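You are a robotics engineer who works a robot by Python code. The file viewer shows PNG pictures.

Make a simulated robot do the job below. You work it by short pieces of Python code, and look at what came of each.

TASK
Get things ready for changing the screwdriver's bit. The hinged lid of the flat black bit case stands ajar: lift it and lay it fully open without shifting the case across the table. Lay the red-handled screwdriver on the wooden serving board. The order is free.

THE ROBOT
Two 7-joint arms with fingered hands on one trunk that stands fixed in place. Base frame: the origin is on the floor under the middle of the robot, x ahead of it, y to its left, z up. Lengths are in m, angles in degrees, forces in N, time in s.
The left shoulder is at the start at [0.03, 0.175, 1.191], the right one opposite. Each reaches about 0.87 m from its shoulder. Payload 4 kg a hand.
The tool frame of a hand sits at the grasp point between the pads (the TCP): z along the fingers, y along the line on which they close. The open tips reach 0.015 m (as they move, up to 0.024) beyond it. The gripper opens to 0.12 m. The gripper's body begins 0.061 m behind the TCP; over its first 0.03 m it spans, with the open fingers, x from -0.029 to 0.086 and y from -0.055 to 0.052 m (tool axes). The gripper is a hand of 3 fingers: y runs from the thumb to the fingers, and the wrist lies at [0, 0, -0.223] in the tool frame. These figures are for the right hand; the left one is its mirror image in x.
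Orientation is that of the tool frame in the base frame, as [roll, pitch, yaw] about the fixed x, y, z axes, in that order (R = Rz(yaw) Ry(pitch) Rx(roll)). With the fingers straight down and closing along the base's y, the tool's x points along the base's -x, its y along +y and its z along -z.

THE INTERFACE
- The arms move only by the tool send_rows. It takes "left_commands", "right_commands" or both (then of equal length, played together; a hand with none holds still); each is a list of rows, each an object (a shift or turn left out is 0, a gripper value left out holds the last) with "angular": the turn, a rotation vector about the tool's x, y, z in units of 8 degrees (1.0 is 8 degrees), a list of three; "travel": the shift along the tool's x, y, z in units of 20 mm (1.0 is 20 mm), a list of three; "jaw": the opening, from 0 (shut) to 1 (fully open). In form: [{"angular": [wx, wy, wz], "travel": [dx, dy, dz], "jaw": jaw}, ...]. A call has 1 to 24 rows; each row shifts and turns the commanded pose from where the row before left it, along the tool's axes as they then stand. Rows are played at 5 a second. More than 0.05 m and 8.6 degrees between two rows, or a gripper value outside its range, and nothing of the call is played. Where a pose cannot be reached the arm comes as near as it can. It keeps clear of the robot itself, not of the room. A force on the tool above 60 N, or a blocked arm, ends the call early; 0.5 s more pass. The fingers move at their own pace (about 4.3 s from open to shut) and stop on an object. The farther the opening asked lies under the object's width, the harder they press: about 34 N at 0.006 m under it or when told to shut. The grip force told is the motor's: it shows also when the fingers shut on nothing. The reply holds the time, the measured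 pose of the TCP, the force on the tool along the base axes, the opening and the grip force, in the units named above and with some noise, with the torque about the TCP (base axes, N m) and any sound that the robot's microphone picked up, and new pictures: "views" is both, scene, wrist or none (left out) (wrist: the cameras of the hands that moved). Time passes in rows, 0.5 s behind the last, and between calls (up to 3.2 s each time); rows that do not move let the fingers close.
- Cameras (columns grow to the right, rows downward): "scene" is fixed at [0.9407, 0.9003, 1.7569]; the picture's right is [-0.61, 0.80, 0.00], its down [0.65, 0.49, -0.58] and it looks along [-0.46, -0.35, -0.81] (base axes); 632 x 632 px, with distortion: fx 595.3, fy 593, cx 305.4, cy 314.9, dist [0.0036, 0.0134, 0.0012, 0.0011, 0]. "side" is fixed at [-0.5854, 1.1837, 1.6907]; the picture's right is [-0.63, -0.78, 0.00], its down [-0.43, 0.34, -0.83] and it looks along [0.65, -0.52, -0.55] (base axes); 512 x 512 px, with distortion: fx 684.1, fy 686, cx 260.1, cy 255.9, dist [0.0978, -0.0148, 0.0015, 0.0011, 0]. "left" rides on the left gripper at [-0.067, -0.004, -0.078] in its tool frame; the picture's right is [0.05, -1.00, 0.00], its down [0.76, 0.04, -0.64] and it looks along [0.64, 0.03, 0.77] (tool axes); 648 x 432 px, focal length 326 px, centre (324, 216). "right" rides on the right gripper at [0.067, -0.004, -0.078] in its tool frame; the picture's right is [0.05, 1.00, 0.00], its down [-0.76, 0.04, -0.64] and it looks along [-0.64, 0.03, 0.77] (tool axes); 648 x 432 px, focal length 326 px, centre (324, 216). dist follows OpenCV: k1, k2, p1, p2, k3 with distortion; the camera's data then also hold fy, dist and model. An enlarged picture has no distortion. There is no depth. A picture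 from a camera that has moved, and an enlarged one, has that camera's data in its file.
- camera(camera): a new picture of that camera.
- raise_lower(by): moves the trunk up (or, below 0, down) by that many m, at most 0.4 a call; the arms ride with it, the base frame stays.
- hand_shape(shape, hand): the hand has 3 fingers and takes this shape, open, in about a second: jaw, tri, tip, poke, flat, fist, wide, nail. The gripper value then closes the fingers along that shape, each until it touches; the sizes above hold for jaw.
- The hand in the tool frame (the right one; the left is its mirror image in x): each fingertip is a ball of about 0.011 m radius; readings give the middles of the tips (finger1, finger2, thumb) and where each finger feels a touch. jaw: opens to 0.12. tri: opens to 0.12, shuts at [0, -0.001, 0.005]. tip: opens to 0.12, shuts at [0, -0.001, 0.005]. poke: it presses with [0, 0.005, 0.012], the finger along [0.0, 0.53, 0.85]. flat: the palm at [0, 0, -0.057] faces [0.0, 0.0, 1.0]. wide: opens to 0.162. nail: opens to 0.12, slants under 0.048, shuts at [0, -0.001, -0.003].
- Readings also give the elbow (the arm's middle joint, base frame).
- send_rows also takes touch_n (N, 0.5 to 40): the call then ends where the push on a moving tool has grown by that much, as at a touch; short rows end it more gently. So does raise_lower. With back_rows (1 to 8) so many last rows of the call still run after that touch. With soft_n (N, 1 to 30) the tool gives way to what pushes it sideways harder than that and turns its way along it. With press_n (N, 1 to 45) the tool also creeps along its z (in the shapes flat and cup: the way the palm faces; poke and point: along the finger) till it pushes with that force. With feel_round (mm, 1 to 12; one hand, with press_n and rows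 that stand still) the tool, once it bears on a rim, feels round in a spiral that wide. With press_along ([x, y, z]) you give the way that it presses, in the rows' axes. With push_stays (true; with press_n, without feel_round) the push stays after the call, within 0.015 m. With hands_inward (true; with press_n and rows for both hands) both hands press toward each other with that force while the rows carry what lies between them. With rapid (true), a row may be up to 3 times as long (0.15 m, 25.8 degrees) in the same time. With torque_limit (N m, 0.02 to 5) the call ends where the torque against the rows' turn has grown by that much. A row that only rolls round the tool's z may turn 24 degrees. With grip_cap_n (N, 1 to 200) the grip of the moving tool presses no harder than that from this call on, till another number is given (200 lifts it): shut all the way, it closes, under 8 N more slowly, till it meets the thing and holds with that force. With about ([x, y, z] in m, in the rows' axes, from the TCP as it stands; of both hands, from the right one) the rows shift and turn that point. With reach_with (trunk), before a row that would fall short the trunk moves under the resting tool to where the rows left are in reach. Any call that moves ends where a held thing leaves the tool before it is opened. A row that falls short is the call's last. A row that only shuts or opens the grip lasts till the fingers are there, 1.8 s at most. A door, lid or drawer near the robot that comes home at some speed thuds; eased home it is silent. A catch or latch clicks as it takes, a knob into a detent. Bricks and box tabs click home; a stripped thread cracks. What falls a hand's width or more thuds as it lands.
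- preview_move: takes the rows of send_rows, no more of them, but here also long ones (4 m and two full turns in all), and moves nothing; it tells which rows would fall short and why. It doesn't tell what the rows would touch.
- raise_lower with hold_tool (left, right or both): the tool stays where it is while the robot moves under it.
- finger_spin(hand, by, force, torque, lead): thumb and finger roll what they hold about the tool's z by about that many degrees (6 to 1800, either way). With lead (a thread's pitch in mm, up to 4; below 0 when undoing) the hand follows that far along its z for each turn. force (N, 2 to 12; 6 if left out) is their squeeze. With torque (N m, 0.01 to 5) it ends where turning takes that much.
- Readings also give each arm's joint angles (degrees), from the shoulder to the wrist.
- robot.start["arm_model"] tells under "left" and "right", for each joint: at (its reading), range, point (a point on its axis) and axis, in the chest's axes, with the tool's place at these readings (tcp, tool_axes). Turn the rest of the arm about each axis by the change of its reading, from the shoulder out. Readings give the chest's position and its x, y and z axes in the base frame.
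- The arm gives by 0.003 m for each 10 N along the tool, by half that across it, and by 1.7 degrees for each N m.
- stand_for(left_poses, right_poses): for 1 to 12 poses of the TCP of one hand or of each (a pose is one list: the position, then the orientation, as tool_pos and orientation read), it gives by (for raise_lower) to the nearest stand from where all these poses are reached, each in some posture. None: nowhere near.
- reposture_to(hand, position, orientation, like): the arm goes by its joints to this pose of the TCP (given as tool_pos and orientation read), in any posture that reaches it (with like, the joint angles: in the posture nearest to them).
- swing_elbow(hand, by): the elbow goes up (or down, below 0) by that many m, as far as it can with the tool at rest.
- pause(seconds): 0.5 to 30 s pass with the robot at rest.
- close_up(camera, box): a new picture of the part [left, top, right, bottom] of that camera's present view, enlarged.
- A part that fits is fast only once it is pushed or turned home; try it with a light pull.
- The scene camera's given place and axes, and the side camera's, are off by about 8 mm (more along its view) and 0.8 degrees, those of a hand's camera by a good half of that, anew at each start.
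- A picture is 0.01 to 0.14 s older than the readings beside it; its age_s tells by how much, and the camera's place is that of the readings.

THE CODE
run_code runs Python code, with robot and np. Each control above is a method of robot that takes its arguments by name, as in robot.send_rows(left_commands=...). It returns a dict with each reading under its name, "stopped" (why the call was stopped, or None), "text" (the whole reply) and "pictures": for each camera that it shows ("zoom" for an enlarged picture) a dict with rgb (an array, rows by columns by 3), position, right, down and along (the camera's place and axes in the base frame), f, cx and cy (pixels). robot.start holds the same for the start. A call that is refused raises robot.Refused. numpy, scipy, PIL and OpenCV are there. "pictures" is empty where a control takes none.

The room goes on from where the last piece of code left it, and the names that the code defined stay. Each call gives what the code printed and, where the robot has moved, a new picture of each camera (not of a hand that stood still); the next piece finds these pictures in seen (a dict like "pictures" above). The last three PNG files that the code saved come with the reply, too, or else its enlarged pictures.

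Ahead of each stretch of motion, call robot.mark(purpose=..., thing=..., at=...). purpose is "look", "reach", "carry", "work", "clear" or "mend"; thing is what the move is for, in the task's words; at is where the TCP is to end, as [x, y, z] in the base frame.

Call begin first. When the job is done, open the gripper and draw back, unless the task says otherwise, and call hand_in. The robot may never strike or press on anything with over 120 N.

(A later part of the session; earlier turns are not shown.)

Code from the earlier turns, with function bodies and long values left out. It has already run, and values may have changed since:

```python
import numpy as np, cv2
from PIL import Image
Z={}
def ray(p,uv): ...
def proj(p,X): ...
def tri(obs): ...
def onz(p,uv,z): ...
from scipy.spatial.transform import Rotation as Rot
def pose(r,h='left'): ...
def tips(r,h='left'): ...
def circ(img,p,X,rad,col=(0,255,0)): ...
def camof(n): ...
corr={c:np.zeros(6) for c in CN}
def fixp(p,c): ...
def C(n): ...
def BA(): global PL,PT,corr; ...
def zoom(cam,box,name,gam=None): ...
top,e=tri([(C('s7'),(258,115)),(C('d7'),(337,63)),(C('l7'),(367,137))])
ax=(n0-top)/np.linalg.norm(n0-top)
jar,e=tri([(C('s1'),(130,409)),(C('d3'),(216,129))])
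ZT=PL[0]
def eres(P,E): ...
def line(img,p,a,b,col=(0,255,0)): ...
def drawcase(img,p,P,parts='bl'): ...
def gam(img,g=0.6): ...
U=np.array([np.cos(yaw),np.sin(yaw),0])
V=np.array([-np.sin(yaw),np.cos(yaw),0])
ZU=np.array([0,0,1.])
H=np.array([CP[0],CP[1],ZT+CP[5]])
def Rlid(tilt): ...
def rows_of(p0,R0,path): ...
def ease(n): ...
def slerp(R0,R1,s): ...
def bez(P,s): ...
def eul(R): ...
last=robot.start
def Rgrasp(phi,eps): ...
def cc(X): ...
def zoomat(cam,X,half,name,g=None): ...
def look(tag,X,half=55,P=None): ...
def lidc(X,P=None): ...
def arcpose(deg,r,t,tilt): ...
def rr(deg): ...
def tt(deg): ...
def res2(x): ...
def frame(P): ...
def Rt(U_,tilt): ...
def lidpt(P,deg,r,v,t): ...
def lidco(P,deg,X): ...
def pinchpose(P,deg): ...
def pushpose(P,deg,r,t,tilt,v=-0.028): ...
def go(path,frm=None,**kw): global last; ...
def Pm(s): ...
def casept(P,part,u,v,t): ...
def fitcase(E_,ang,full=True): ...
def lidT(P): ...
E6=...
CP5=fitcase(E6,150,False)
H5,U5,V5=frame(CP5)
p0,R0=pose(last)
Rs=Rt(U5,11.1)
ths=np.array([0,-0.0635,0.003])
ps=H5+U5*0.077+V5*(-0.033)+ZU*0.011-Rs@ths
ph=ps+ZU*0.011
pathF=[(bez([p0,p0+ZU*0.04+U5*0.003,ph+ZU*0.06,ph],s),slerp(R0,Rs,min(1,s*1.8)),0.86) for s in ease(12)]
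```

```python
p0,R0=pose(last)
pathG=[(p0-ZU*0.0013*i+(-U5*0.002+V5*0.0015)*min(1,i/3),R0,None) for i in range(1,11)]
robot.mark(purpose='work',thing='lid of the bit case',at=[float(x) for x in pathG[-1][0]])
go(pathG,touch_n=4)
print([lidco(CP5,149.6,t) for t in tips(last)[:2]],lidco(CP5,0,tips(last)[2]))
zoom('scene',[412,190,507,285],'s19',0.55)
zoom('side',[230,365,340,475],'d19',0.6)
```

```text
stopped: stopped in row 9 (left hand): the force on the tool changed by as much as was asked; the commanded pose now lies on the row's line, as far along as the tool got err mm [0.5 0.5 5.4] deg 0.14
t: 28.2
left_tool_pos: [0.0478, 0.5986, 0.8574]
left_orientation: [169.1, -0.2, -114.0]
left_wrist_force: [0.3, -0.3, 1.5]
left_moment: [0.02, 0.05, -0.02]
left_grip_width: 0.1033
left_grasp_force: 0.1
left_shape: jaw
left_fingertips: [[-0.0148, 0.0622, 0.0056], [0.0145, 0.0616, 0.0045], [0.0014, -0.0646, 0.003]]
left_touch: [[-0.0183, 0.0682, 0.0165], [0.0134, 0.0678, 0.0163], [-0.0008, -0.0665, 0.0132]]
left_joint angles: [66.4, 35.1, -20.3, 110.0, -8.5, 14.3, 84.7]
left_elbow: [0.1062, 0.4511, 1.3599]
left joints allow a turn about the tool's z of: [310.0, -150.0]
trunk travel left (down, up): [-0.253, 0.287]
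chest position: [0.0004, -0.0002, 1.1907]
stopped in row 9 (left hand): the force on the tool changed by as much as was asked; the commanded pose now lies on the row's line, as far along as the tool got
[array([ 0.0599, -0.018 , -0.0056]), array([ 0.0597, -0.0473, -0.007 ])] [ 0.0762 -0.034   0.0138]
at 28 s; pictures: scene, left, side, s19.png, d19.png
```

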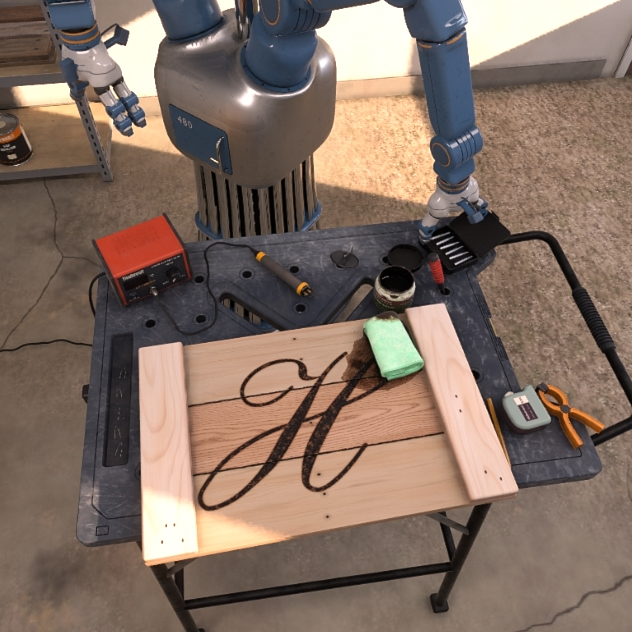

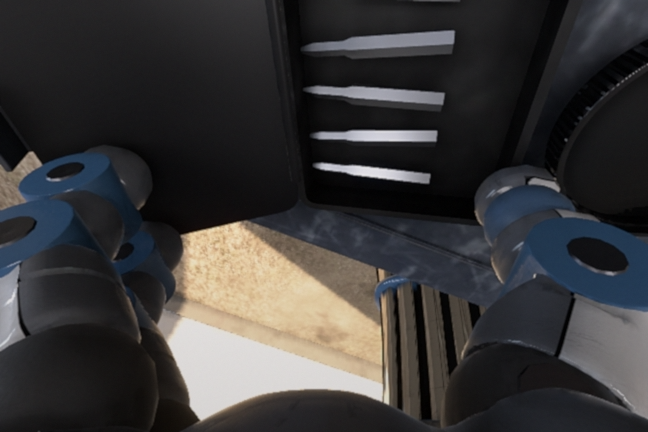

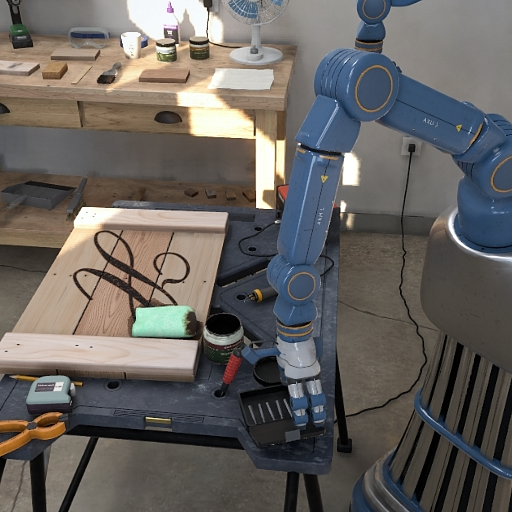

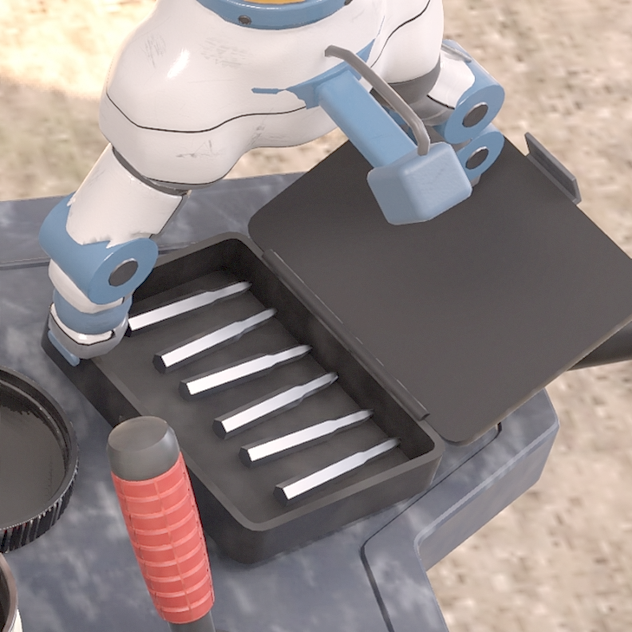

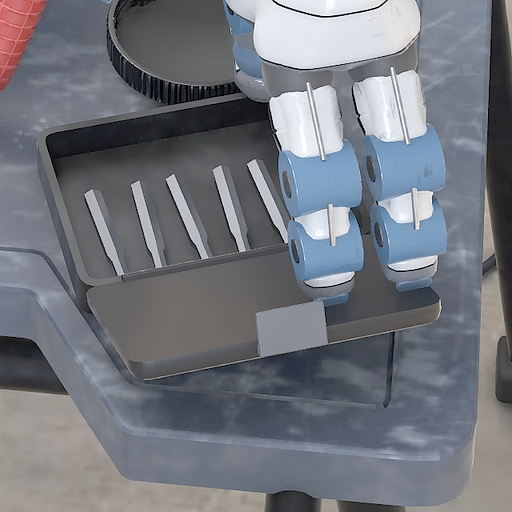

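```python
E7=[('s19','b',(1,-1,1),(1,1,1),[(100,373),(238,524)]),
('s19','b',(1,-1,0),(1,1,0),[(43,349),(110,426),(230,558)]),
('s19','b',(0,1,1),(1,1,1),[(269,528),(434,457)]),
('s19','b',(0,1,0),(1,1,0),[(258,561),(426,490)]),
('s19','b',(0,-1,1),(1,-1,1),[(160,256),(220,233)]),
('s19','l',(0,-1,0),(1,-1,0),[(254,217),(345,143)]),
('s19','l',(1,-1,0),(1,1,0),[(505,136),(628,254)]),
('s19','l',(0,1,0),(1,1,0),[(472,437),(628,319)]),
('d19','b',(0,1,0),(1,1,0),[(38,176),(76,303)]),
('d19','b',(1,-1,1),(1,1,1),[(50,128),(235,94)]),
('d19','l',(1,-1,0),(1,1,0),[(148,362),(255,343)]),
('d19','l',(0,1,0),(1,1,0),[(89,300),(128,359)]),
]
fitcase(E7,150)
def handpts(w):
    S=[]
    def seg(a,b,r):
        for s in np.linspace(0,1,4): S.append((*(np.array(a)*(1-s)+np.array(b)*s),r))
    k=0.046+0.21*w
    seg((0,-w/2-0.012,0.003),(0,-k,-0.028),0.013);seg((0,-k,-0.028),(0,-0.04,-0.065),0.016)
    for x in(-0.015,0.015):
        seg((x,w/2+0.011,0.005),(x,w*0.4+0.025,-0.007),0.013);seg((x,w*0.4+0.025,-0.007),(x,k,-0.033),0.016);seg((x,k,-0.033),(x,0.04,-0.07),0.016)
    for y in(-0.025,0,0.025): seg((0,y,-0.088),(0,y,-0.11),0.034)
    seg((0,0,-0.12),(0,0,-0.17),0.037);seg((0,0,-0.19),(0,0,-0.23),0.055)
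    seg((0.04,0,-0.08),(0.04,0,-0.11),0.016);seg((-0.03,0,-0.09),(-0.075,0,-0.088),0.016)
    return np.array(S)
def dbox(X,P,part):
    O=casept(P,part,.5,0,.5);B=np.array([casept(P,part,*e)-O for e in((1,0,.5),(.5,1,.5),(.5,0,1))]);h=np.linalg.norm(B,axis=1);q=np.abs((X-O)@(B/h[:,None]).T)-h
    return np.linalg.norm(np.maximum(q,0),axis=1)+np.minimum(q.max(1),0)
def dcyl(X,c,r,zt):
    q=np.stack([np.linalg.norm(X[:,:2]-c,axis=1)-r,X[:,2]-zt],1);return np.linalg.norm(np.maximum(q,0),axis=1)+np.minimum(q.max(1),0)
def clear(p,R,w):
    S=handpts(w);X=p+S[:,:3]@R.T;r=S[:,3]
    s=np.clip((X-top)@ax,0.005,0.085)
    D=dict(base=dbox(X,CP5,'b'),lid=dbox(X,CP5,'l'),jar=dcyl(X,jar[:2],0.04,0.881),jlid=dcyl(X,np.array([0.159,0.559]),0.038,0.826),table=X[:,2]-ZT,cleat=dcyl(X,np.array([0.25,0.69]),0.016,0.847),sd=np.linalg.norm(X-top-s[:,None]*ax,axis=1)-0.011)
    return {k:round(float((v-r).min())*1000) for k,v in D.items()}
for phi,eps in((160,35),(145,33),(145,40),(130,35),(130,42),(115,40),(115,46),(100,45)):
    R=Rgrasp(phi,eps);p=top+ax*0.034-R[:,2]*0.004
    print(phi,eps,round(np.degrees(np.arccos(R[:,2]@ax))),clear(p,R,0.045),round(np.linalg.norm(p-R[:,2]*0.223-[0.03,0.175,1.191]),3))
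```

```text
[0.051  0.6328] yaw,lid,tip,roll [-24.1 149.6   3.   -0.2] dz 0.0001 rms 0.64 shift [-0.0012  0.0008  0.0022]
160 35 66 {'base': 12, 'lid': 41, 'jar': 32, 'jlid': 12, 'table': 23, 'cleat': 34, 'sd': 10} 0.564
145 33 73 {'base': 13, 'lid': 45, 'jar': 27, 'jlid': 16, 'table': 24, 'cleat': 26, 'sd': 10} 0.608
145 40 67 {'base': 15, 'lid': 56, 'jar': 24, 'jlid': 17, 'table': 25, 'cleat': 26, 'sd': 10} 0.592
130 35 76 {'base': 14, 'lid': 51, 'jar': 21, 'jlid': 22, 'table': 27, 'cleat': 19, 'sd': 10} 0.638
130 42 69 {'base': 15, 'lid': 60, 'jar': 19, 'jlid': 23, 'table': 28, 'cleat': 19, 'sd': 10} 0.619
115 40 74 {'base': 15, 'lid': 57, 'jar': 15, 'jlid': 29, 'table': 28, 'cleat': 14, 'sd': 10} 0.651
115 46 68 {'base': 15, 'lid': 60, 'jar': 13, 'jlid': 30, 'table': 29, 'cleat': 15, 'sd': 10} 0.633
100 45 70 {'base': 17, 'lid': 61, 'jar': 7, 'jlid': 36, 'table': 26, 'cleat': 11, 'sd': 10} 0.654
at 28 s; pictures: none, as the robot has not moved
```

```python
Rg=Rgrasp(145,34);pg=top+ax*0.036-Rg@np.array([0,-0.001,0.004])
p0,R0=pose(last);ppre=pg-Rg[:,2]*0.04
pu=p0+ZU*0.018
path_up=[(p0+ZU*h,R0,None) for h in (0.003,0.009,0.018)]
path_to=[(bez([pu,pu+ZU*0.06+V*0.01,ppre-Rg[:,2]*0.07+ZU*0.005,ppre],s),slerp(R0,Rg,s),0.38) for s in ease(14)]
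for i,(p,R,_) in enumerate(path_to):
    w=max(0.0456,0.103-0.028*0.2*i);print(i,round(w,3),clear(p,R,w))
def Rplace(head,dip,a_t):
    h,dp=np.radians([head,dip]);A=np.array([np.cos(h)*np.cos(dp),np.sin(h)*np.cos(dp),-np.sin(dp)]);Y=np.array([np.sin(h),-np.cos(h),0])
    yt=np.array([0,1.,0]);yt=yt-a_t*(yt@a_t);yt/=np.linalg.norm(yt)
    return np.array([A,Y,np.cross(A,Y)]).T@np.array([a_t,yt,np.cross(a_t,yt)])
Rpl=Rplace(52,3,Rg.T@ax);ppl=np.array([0.55,0.555,0.846]);print(Rpl)
po=pg-ax*0.11
print(robot.preview_move(left_commands=rows_of(p0,R0,path_up[-1:]+path_to[1::2]+[(pg,Rg,None),(po,Rg,None)]+[(bez([po,po+ZU*0.05,ppl+ZU*0.16,ppl],s),slerp(Rg,Rpl,min(1,s*1.2)),None) for s in ease(10)]))['text'])
```

```text
0 0.103 {'base': 29, 'lid': 13, 'jar': 103, 'jlid': 35, 'table': 46, 'cleat': 162, 'sd': 64}
1 0.097 {'base': 40, 'lid': 18, 'jar': 110, 'jlid': 47, 'table': 57, 'cleat': 167, 'sd': 72}
2 0.092 {'base': 51, 'lid': 24, 'jar': 118, 'jlid': 59, 'table': 69, 'cleat': 172, 'sd': 75}
3 0.086 {'base': 61, 'lid': 30, 'jar': 122, 'jlid': 69, 'table': 77, 'cleat': 175, 'sd': 77}
4 0.081 {'base': 69, 'lid': 37, 'jar': 125, 'jlid': 77, 'table': 80, 'cleat': 176, 'sd': 77}
5 0.075 {'base': 67, 'lid': 44, 'jar': 126, 'jlid': 83, 'table': 82, 'cleat': 164, 'sd': 76}
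6 0.069 {'base': 65, 'lid': 50, 'jar': 126, 'jlid': 85, 'table': 82, 'cleat': 148, 'sd': 72}
7 0.064 {'base': 65, 'lid': 58, 'jar': 124, 'jlid': 85, 'table': 80, 'cleat': 132, 'sd': 67}
8 0.058 {'base': 66, 'lid': 67, 'jar': 120, 'jlid': 83, 'table': 78, 'cleat': 117, 'sd': 60}
9 0.053 {'base': 60, 'lid': 60, 'jar': 111, 'jlid': 78, 'table': 73, 'cleat': 104, 'sd': 53}
10 0.047 {'base': 52, 'lid': 53, 'jar': 97, 'jlid': 72, 'table': 68, 'cleat': 92, 'sd': 45}
11 0.046 {'base': 43, 'lid': 52, 'jar': 85, 'jlid': 65, 'table': 60, 'cleat': 78, 'sd': 39}
12 0.046 {'base': 35, 'lid': 53, 'jar': 73, 'jlid': 57, 'table': 52, 'cleat': 65, 'sd': 32}
13 0.046 {'base': 28, 'lid': 48, 'jar': 63, 'jlid': 50, 'table': 45, 'cleat': 55, 'sd': 24}
[[ 0.5959  0.788   0.1549]
 [ 0.7627 -0.6157  0.1982]
 [ 0.2515  0.     -0.9678]]
every row is in reach
left fingertips at the last pose, as now bent (base frame): [[0.59, 0.506, 0.836], [0.608, 0.529, 0.843], [0.5, 0.595, 0.842]]
at 28 s; pictures: scene, side
```

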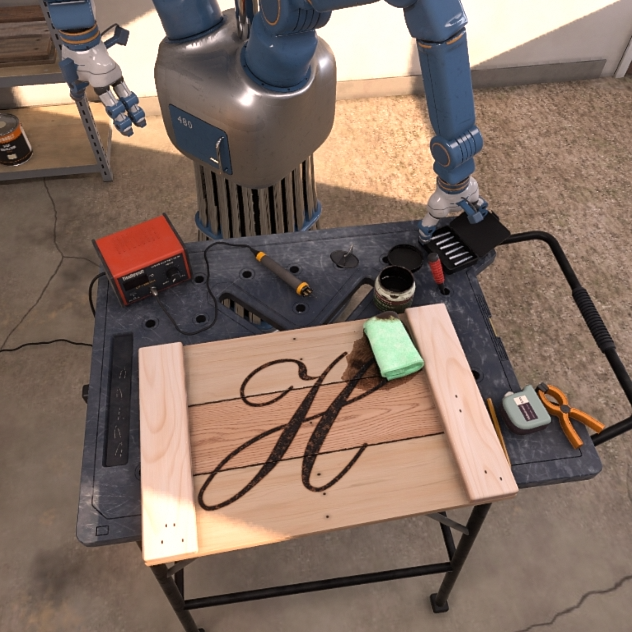

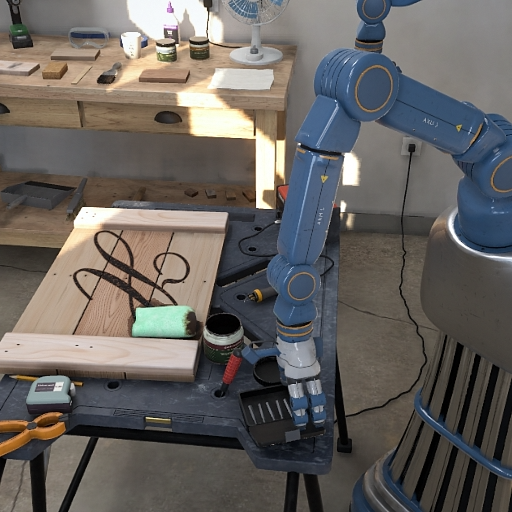

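```python
ang=np.degrees(Rot.from_matrix(R0.T@Rg).magnitude());n=min(21,int(np.ceil(ang*1.25/8.3)));print(ang,n)
path_to=[(bez([pu,pu+ZU*0.055+V*0.01,ppre-Rg[:,2]*0.06+ZU*0.003,ppre],s),slerp(R0,Rg,s),0.38) for s in ease(n)]
robot.mark(purpose='reach',thing='red-handled screwdriver',at=[float(x) for x in pg])
go(path_up+path_to)
def drawsd(img,p,top_,ax_):
    for s,r in((0.0,0.001),(0.011,0.011),(0.036,0.0105),(0.064,0.0085),(0.084,0.006)): circ(img,p,top_+ax_*s,r,(0,255,255))
Z['l20']=robot.camera(camera='left')['pictures']['left']
img=gam(Z['l20']['rgb'],0.7);drawsd(img,C('l20'),top,ax)
for t in tips(last): circ(img,C('l20'),t,0.011,(255,0,255))
Image.fromarray(img).resize((972,648),Image.LANCZOS).save('o_l20.png')
look('20',H+U*0.05+V*0.03+ZU*0.03,68,CP5)
```

```text
134.2114982420114 21
stopped: None err mm [-0.6 -1.1 -0.4] deg 0.32
t: 33.4
left_tool_pos: [0.1484, 0.6581, 0.8815]
left_orientation: [151.1, 50.3, 109.2]
left_wrist_force: [0.4, -0.3, -0.4]
left_moment: [0.02, -0.02, 0.03]
left_grip_width: 0.0468
left_grasp_force: 0.2
left_shape: jaw
left_fingertips: [[-0.0151, 0.033, 0.0041], [0.015, 0.0332, 0.0042], [-0.0002, -0.0342, 0.0025]]
left_joint angles: [109.1, 72.7, 49.0, 45.0, -1.6, 85.3, -58.8]
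left_elbow: [-0.0534, 0.4991, 1.1534]
left joints allow a turn about the tool's z of: [130.0, -250.0]
trunk travel left (down, up): [-0.253, 0.287]
chest position: [0.0, 0.0009, 1.191]
at 33 s; pictures: scene, left, side, o_l20.png, s20.png, d20.png
```

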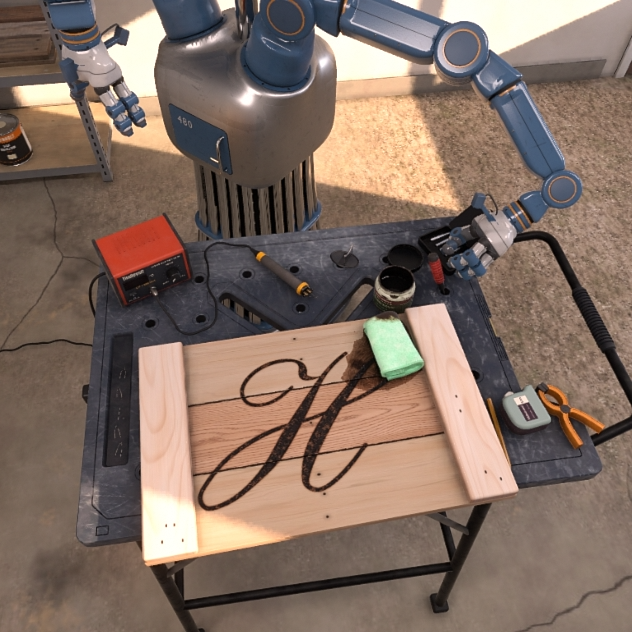

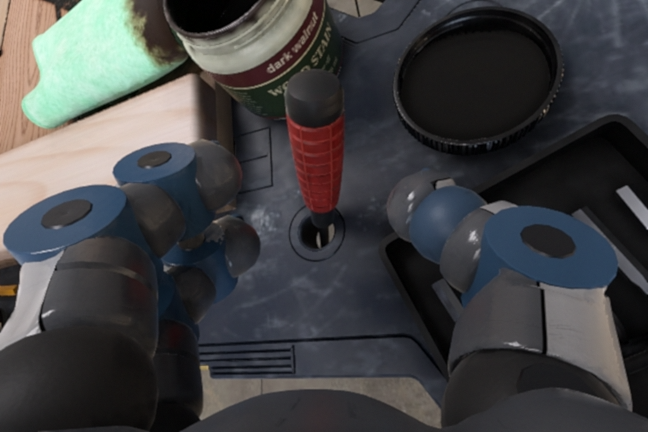

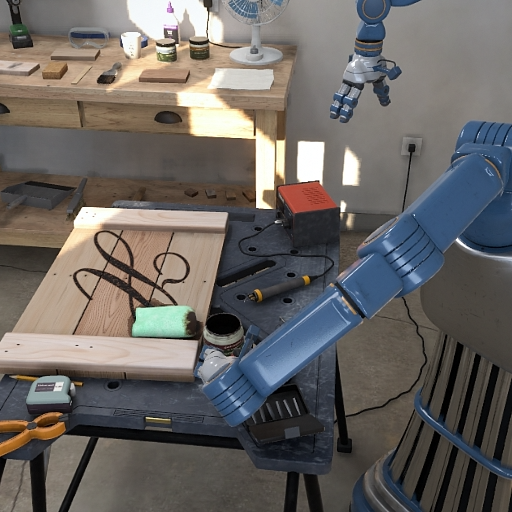

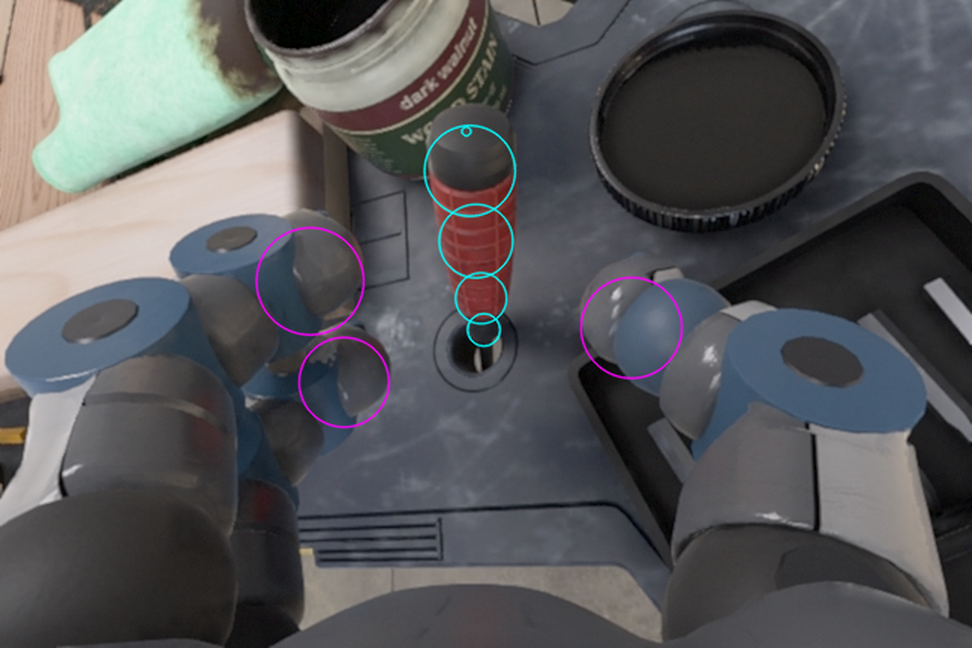

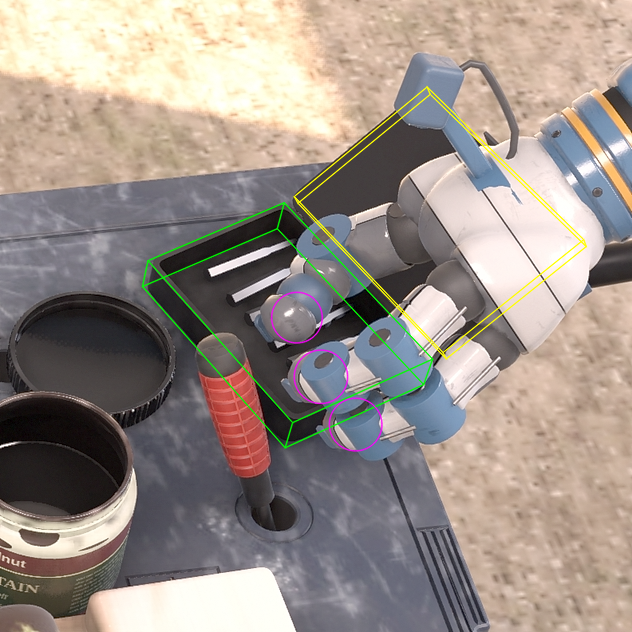

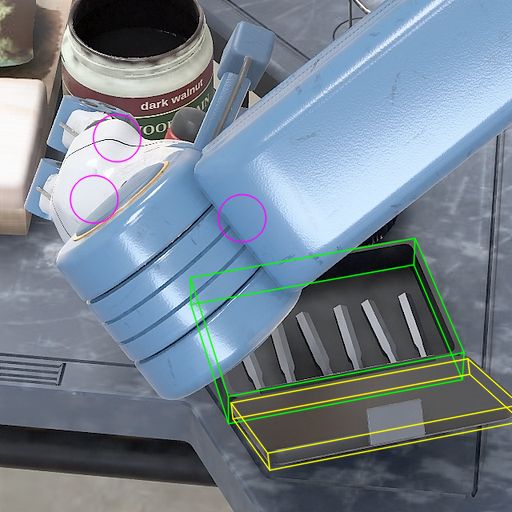

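```python
p0,R0=pose(last);pg2=pg-Rg[:,1]*0.0007+Rg[:,2]*0.0005
pathH=[(p0+(pg2-p0)*s,slerp(R0,Rg,s),None) for s in ease(5)]+[(pg2,Rg,None)]+[(pg2,Rg,0.0)]*3
go(pathH,grip_cap_n=20)
look('21',pg,55)
```

```text
stopped: None err mm [ 1.   0.3 -1. ] deg 0.33
t: 37.1
left_tool_pos: [0.177, 0.6398, 0.858]
left_orientation: [150.5, 50.0, 108.4]
left_wrist_force: [1.0, 0.8, 0.7]
left_mean force: [-0.04, 0.15, 0.2]
left_moment: [0.03, 0.0, -0.01]
left_grip_width: 0.0166
left_grasp_force: 20.1
left_shape: jaw
left_fingertips: [[-0.0154, 0.0167, 0.0042], [0.0156, 0.018, 0.0052], [0.0002, -0.0178, 0.0019]]
left_touch: [[-0.0151, 0.0098, 0.0017], [0.0149, 0.0094, 0.0065], [0.0002, -0.0099, 0.0015]]
left_joint angles: [108.7, 73.2, 48.8, 51.2, -1.6, 78.6, -59.4]
left_elbow: [-0.05, 0.4981, 1.1533]
left joints allow a turn about the tool's z of: [130.0, -250.0]
trunk travel left (down, up): [-0.253, 0.287]
chest position: [0.0, 0.001, 1.191]
at 37 s; pictures: scene, left, side, s21.png, d21.png
```

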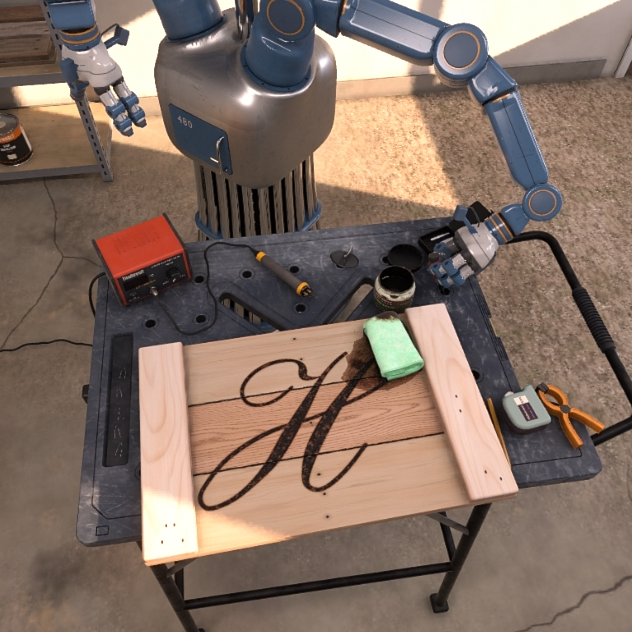

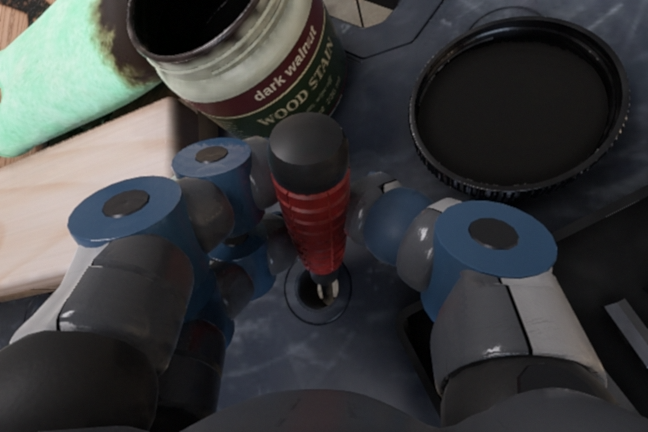

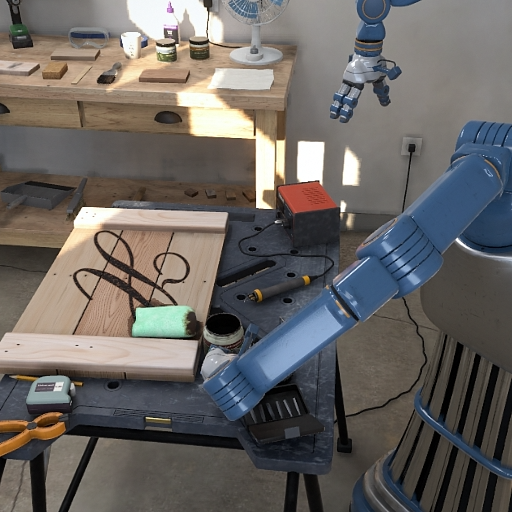

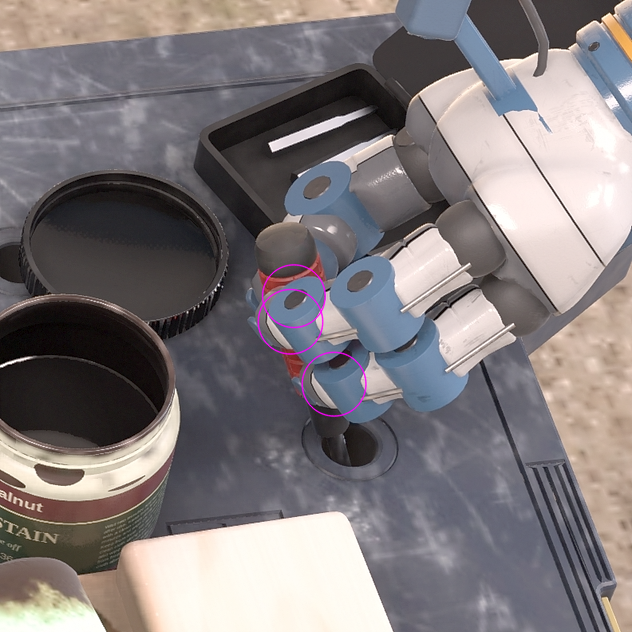

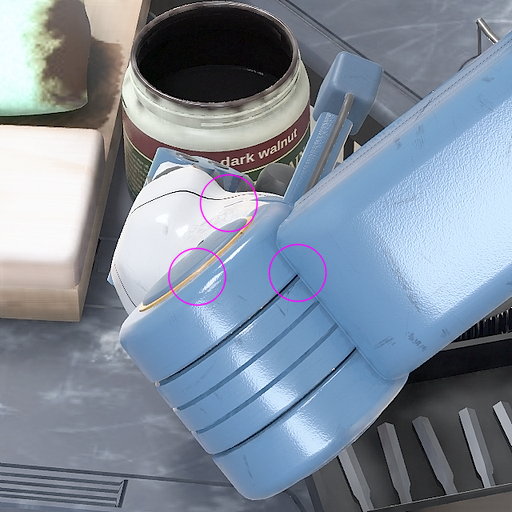

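```python
p0,R0=pose(last);Gp,GR=p0,R0
pathI=[(p0-ax*0.095*s+np.array([0,0.003,0])*s,R0,None) for s in ease(9)]
robot.mark(purpose='carry',thing='red-handled screwdriver',at=[float(x) for x in pathI[-1][0]])
go(pathI,touch_n=10)
p,R=pose(last);topn=p+R@GR.T@(top-Gp);axn=R@GR.T@ax
for cam,n in(('scene','s22'),('side','d22')):
    zoomat(cam,topn+axn*0.07,55,n);img=gam(Z[n]['rgb'],0.7);drawsd(img,C(n),topn,axn);Image.fromarray(img).save(n+'.png')
zoom('left',[150,100,480,320],'l22',0.7)
```

```text
stopped: None err mm [0.6 0.4 1.6] deg 0.21
t: 41.3
left_tool_pos: [0.1769, 0.6019, 0.9451]
left_orientation: [150.6, 50.2, 108.5]
left_wrist_force: [0.3, 0.2, -0.4]
left_moment: [0.0, -0.04, 0.0]
left_grip_width: 0.0166
left_grasp_force: 20.3
left_shape: jaw
left_fingertips: [[-0.0154, 0.0167, 0.0042], [0.0156, 0.018, 0.0052], [0.0002, -0.0178, 0.0019]]
left_touch: [[-0.0153, 0.0102, 0.0016], [0.0153, 0.0104, 0.0059], [0.0, -0.009, 0.0021]]
left_joint angles: [119.9, 57.7, 54.3, 76.9, 2.4, 70.4, -56.1]
left_elbow: [-0.089, 0.4814, 1.2438]
left joints allow a turn about the tool's z of: [150.0, -260.0]
trunk travel left (down, up): [-0.253, 0.287]
chest position: [0.0001, 0.0002, 1.1875]
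at 41 s; pictures: scene, left, side, s22.png, d22.png, l22.png
```

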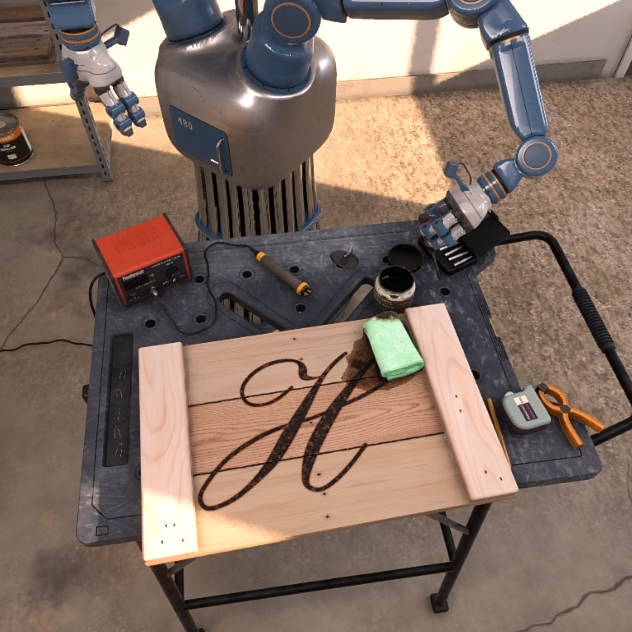

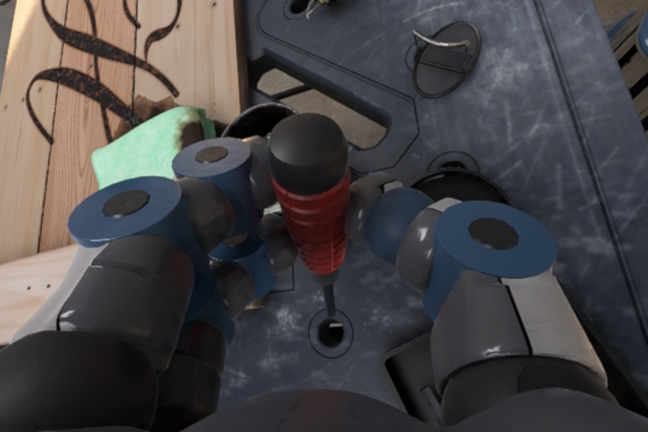

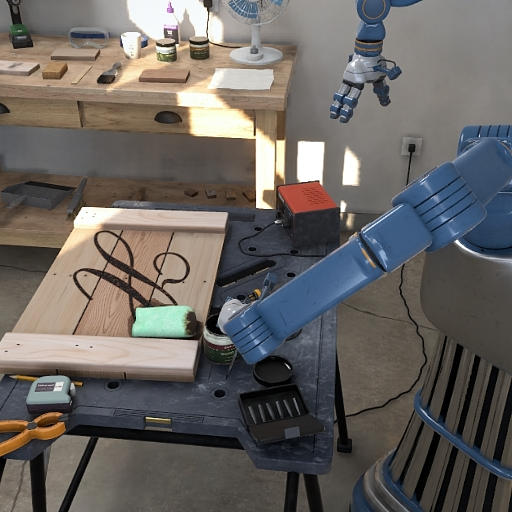

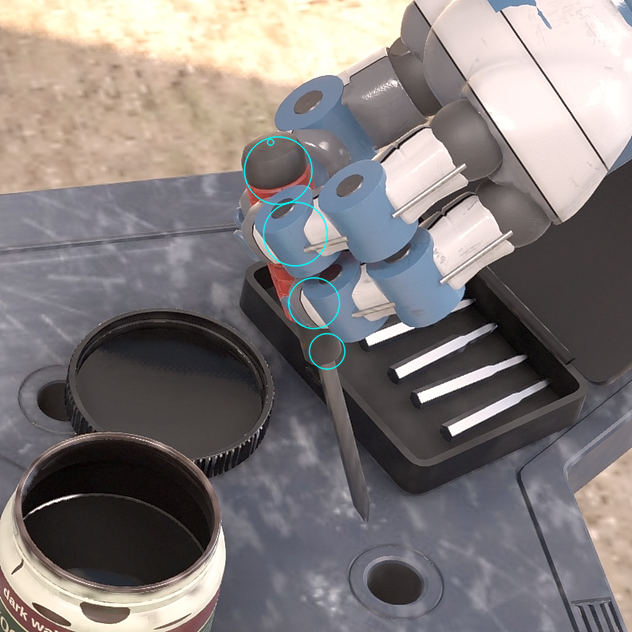

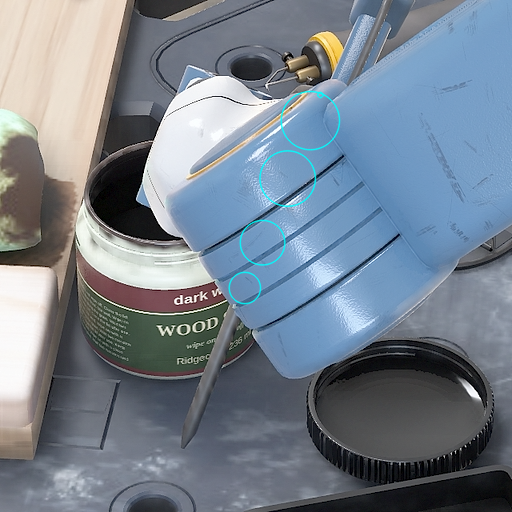

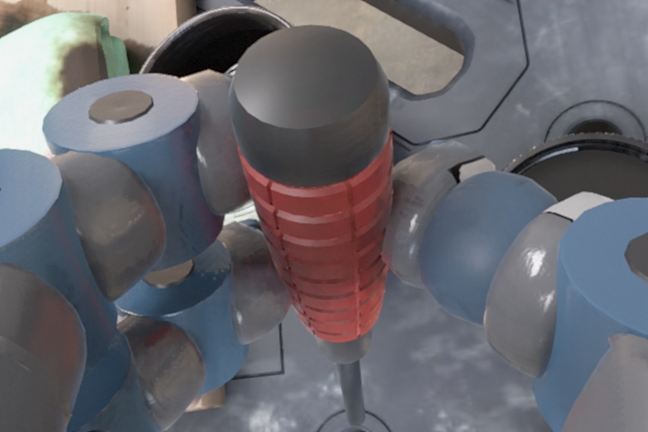

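```python
tipw,e=tri([(C('s22'),(366,520)),(C('d22'),(183,448))]);print(tipw,e,(tipw-topn)@axn)
topw,e=tri([(C('s22'),(269,148)),(C('l22'),(308,72))]);print(topw,topn,e)
p0,R0=pose(last);tip_t=R0.T@(tipw-p0);top_t=R0.T@((topw+topn)/2-p0);a_t=(tip_t-top_t)/np.linalg.norm(tip_t-top_t);print(top_t,tip_t,a_t)
Rpl=Rplace(52,5.5,a_t)
g_t=top_t+a_t*0.03
for nm,x,r in(('handle',g_t,0.011),('tip',tip_t,0.001),('f1',last['left_fingertips'][0],0.0135),('f2',last['left_fingertips'][1],0.0135),('th',last['left_fingertips'][2],0.0135)):
    print(nm,(Rpl@np.array(x))[2]-r)
ZB=PL[1]
ppl=np.array([0.556,0.553,ZB+0.036])
ang=np.degrees(Rot.from_matrix(R0.T@Rpl).magnitude());print(ang)
pathJ=[(bez([p0,p0+np.array([0.03,-0.02,0.11]),ppl+ZU*0.15,ppl],s),slerp(R0,Rpl,min(1,s*1.08)),None) for s in ease(22)]
for p,R,_ in pathJ[::2]:
    t=p+R@tip_t;print(p,t,round(float(dcyl(np.linspace(p,t,8),jar[:2],0.04,0.881).min()),3))
print(robot.preview_move(left_commands=rows_of(p0,R0,pathJ+[(ppl-ZU*0.02,Rpl,None)]))['text'])
sc=fixp(robot.start['pictures']['scene'],corr['scene']);img=seen['scene']['rgb'].copy()
q=ppl-ZU*0.018;line(img,sc,q+Rpl@top_t,q+Rpl@tip_t,(0,0,255));Image.fromarray(img).save('plan.png')
```

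```text
[0.18   0.6503 0.834 ] [0.0, 0.0] 0.15706612062275674
[0.1789 0.5844 0.975 ] [0.1778 0.5842 0.9765] [0.4, 0.4]
[-0.0345 -0.0005 -0.0076] [ 0.1141 -0.0021  0.0409] [ 0.9506 -0.01    0.3103]
handle -0.01393555557926407
tip -0.01604399840719011
f1 -0.020937284826169723
f2 -0.015160135250469829
th -0.015327930582972944
93.28897026205847
[0.1798 0.6003 0.9533] [0.1834 0.6523 0.8439] 0.051
[0.1931 0.5961 0.9721] [0.1984 0.6571 0.8675] 0.045
[0.22   0.5905 0.99  ] [0.2285 0.6622 0.8927] 0.038
[0.2619 0.5839 1.003 ] [0.2758 0.6663 0.9152] 0.047
[0.3164 0.5769 1.0077] [0.3378 0.6687 0.9316] 0.081
[0.3777 0.5699 1.0026] [0.4084 0.6687 0.9395] 0.127
[0.4378 0.5638 0.9875] [0.4791 0.6663 0.9378] 0.171
[0.4891 0.5589 0.964 ] [0.5413 0.6618 0.927 ] 0.205
[0.5262 0.5556 0.935 ] [0.5886 0.6561 0.9091] 0.231
[0.5474 0.5537 0.9043] [0.6187 0.6502 0.8873] 0.247
[0.5553 0.5531 0.8765] [0.6287 0.6483 0.8614] 0.253
every row is in reach
left fingertips at the last pose, as now bent (base frame): [[0.56, 0.534, 0.836], [0.579, 0.556, 0.842], [0.541, 0.566, 0.842]]
at 41 s; pictures: scene, side, plan.png
```

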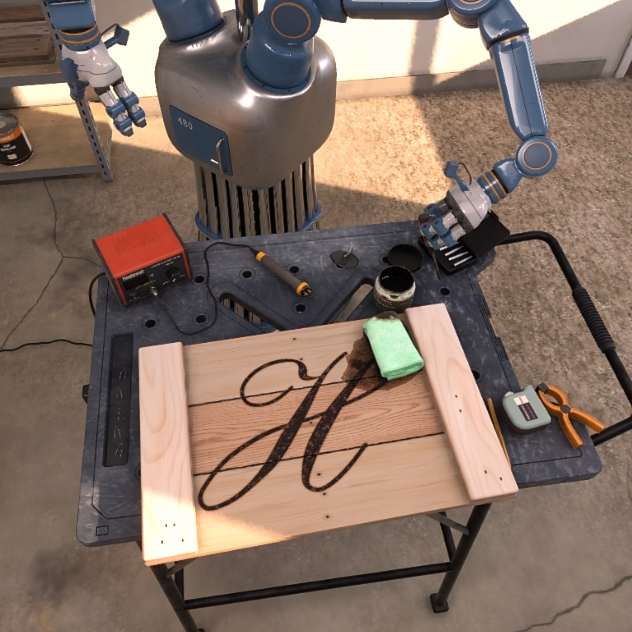

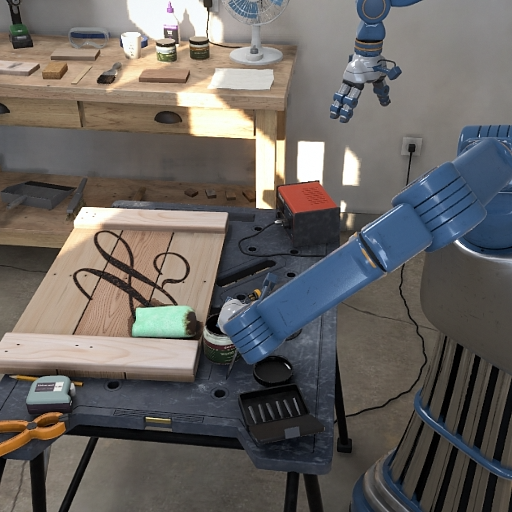

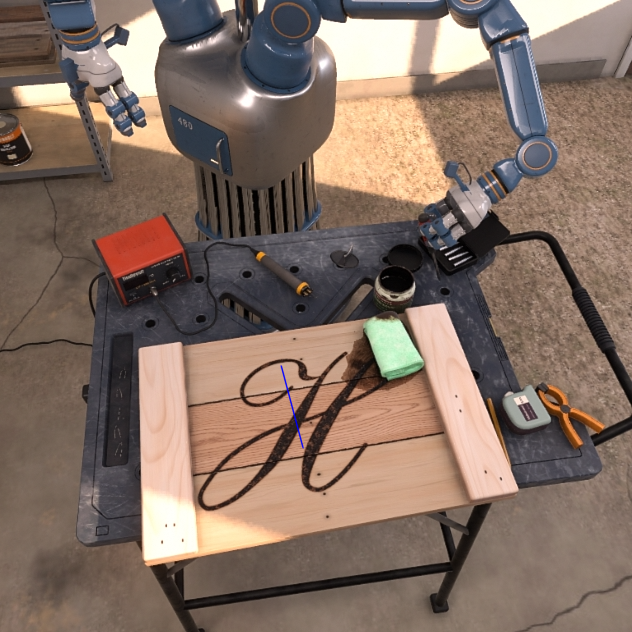

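```python
Rpl=Rplace(52,6.3,a_t)@Rot.from_rotvec(a_t*np.radians(-6)).as_matrix();print(Rpl[:,1])
for nm,x,r in(('handle',g_t,0.011),('tip',tip_t,0.001),('f1',last['left_fingertips'][0],0.0135),('th',last['left_fingertips'][2],0.0135)):
    print(nm,(Rpl@np.array(x))[2]-r)
assert Rpl[2,1]>0
ppl=np.array([0.56,0.557,ZB+0.032])
pathJ=[(bez([p0,p0+np.array([0.02,-0.02,0.12]),ppl+ZU*0.14,ppl],s),slerp(R0,Rpl,min(1,s*1.08)),None) for s in ease(22)]
pv=robot.preview_move(left_commands=rows_of(p0,R0,pathJ+[(ppl-ZU*0.022,Rpl,None)]))['text'];print(pv)
assert pv.startswith('every row')
robot.mark(purpose='carry',thing='red-handled screwdriver',at=[0.56,0.557,float(ZB+0.018)])
go(pathJ)
p,R=pose(last)
for cam,n in(('scene','s23'),('side','d23')):
    zoomat(cam,p+R@(top_t+a_t*0.07),58,n);img=Z[n]['rgb'].copy();drawsd(img,C(n),p+R@top_t,R@a_t);circ(img,C(n),p+R@tip_t,0.002);Image.fromarray(img).save(n+'.png')
```

```text
[ 0.7846 -0.6111  0.105 ]
handle -0.013928311005450032
tip -0.01779133150630537
f1 -0.01896829169460638
th -0.017177703752484424
every row is in reach
left fingertips at the last pose, as now bent (base frame): [[0.565, 0.537, 0.832], [0.583, 0.561, 0.838], [0.545, 0.57, 0.834]]
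stopped: None err mm [-1.5  3.7 -2.7] deg 0.45
t: 46.2
left_tool_pos: [0.5585, 0.5607, 0.8584]
left_orientation: [174.2, -11.9, 53.5]
left_wrist_force: [0.2, -0.3, -0.4]
left_moment: [0.01, -0.02, -0.03]
left_grip_width: 0.0156
left_grasp_force: 20.1
left_shape: jaw
left_fingertips: [[-0.0154, 0.0167, 0.0042], [0.0156, 0.018, 0.0052], [-0.0002, -0.0192, 0.0029]]
left_touch: [[-0.0146, 0.0103, 0.0025], [0.015, 0.0097, 0.0054], [0.0004, -0.0098, 0.0024]]
left_joint angles: [49.2, 68.2, 29.5, 48.0, -52.7, 48.6, -53.1]
left_elbow: [0.2523, 0.4249, 1.1992]
left joints allow a turn about the tool's z of: [120.0, -260.0]
trunk travel left (down, up): [-0.253, 0.287]
chest position: [0.0004, 0.0007, 1.1904]
at 46 s; pictures: scene, left, side, s23.png, d23.png
```

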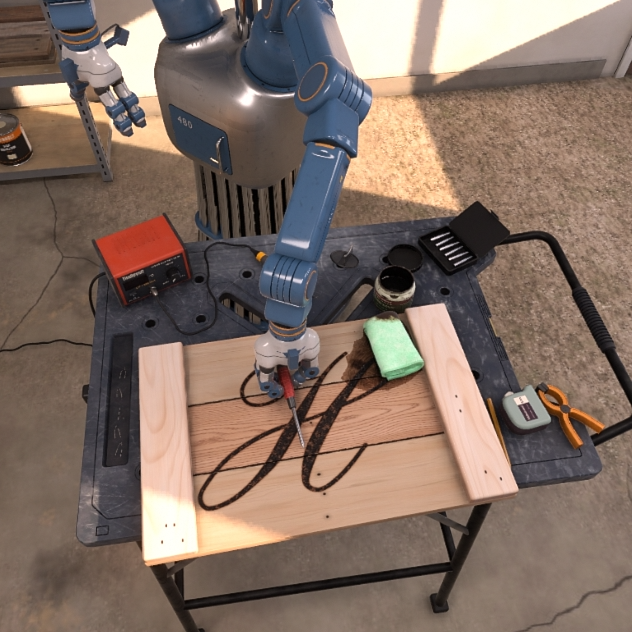

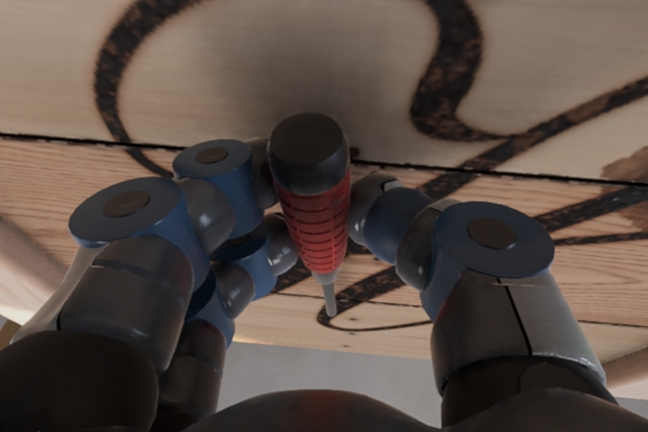

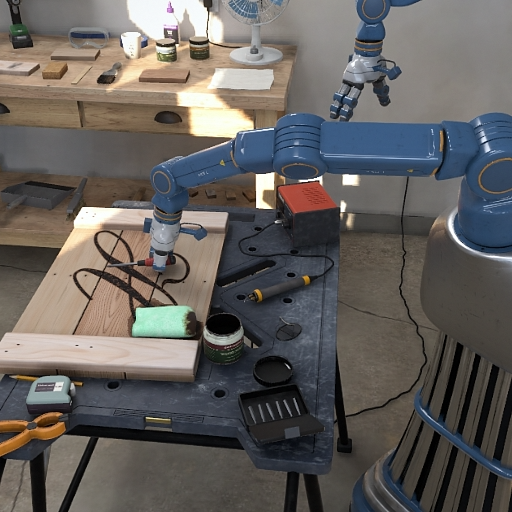

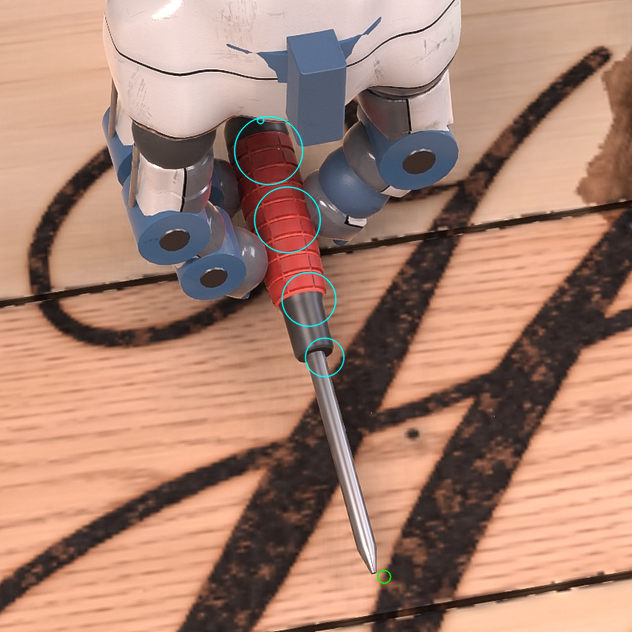

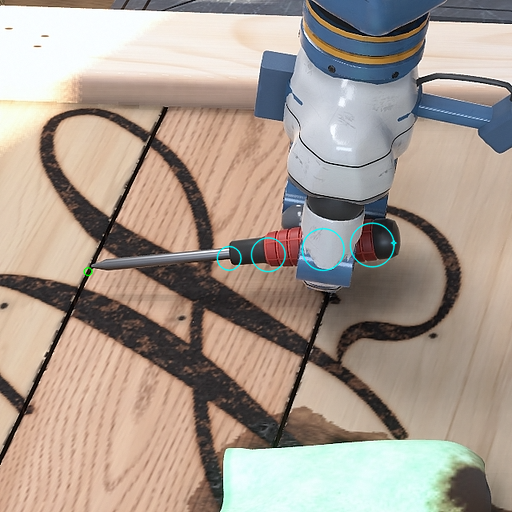

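```python
p0,R0=pose(last)
pathK=[(p0-ZU*h,R0,None) for h in (0.004,0.007,0.009,0.011,0.0125,0.014,0.0155,0.017,0.0185,0.02)]
go(pathK,touch_n=3)
p,R=pose(last);print('handle gap',(p+R@g_t)[2]-0.011-ZB,'tip',(p+R@tip_t)[2]-ZB)
zoomat('side',p+R@(top_t+a_t*0.07),42,'d24');zoomat('scene',p+R@(top_t+a_t*0.07),55,'s24')
```

```text
stopped: stopped in row 7 (left hand): the force on the tool changed by as much as was asked; the commanded pose now lies on the row's line, as far along as the tool got err mm [ 0.2 -0.9  9.6] deg 0.0
t: 48.0
left_tool_pos: [0.5587, 0.5598, 0.848]
left_orientation: [174.2, -11.9, 53.5]
left_wrist_force: [-0.3, 0.2, -0.9]
left_moment: [0.01, -0.01, 0.0]
left_grip_width: 0.0155
left_grasp_force: 20.0
left_shape: jaw
left_fingertips: [[-0.0154, 0.0167, 0.0042], [0.0156, 0.018, 0.0052], [-0.0003, -0.0178, 0.0032]]
left_touch: [[-0.0147, 0.0099, 0.0023], [0.015, 0.0103, 0.0065], [-0.0007, -0.0105, 0.0018]]
left_joint angles: [49.0, 69.7, 29.2, 46.6, -52.7, 48.2, -53.5]
left_elbow: [0.2552, 0.4208, 1.1908]
left joints allow a turn about the tool's z of: [120.0, -250.0]
trunk travel left (down, up): [-0.253, 0.287]
chest position: [0.0004, 0.0006, 1.1904]
stopped in row 7 (left hand): the force on the tool changed by as much as was asked; the commanded pose now lies on the row's line, as far along as the tool got
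handle gap 0.004938560951462612 tip 0.0024109117928353685
at 48 s; pictures: scene, left, side, d24.png, s24.png
```

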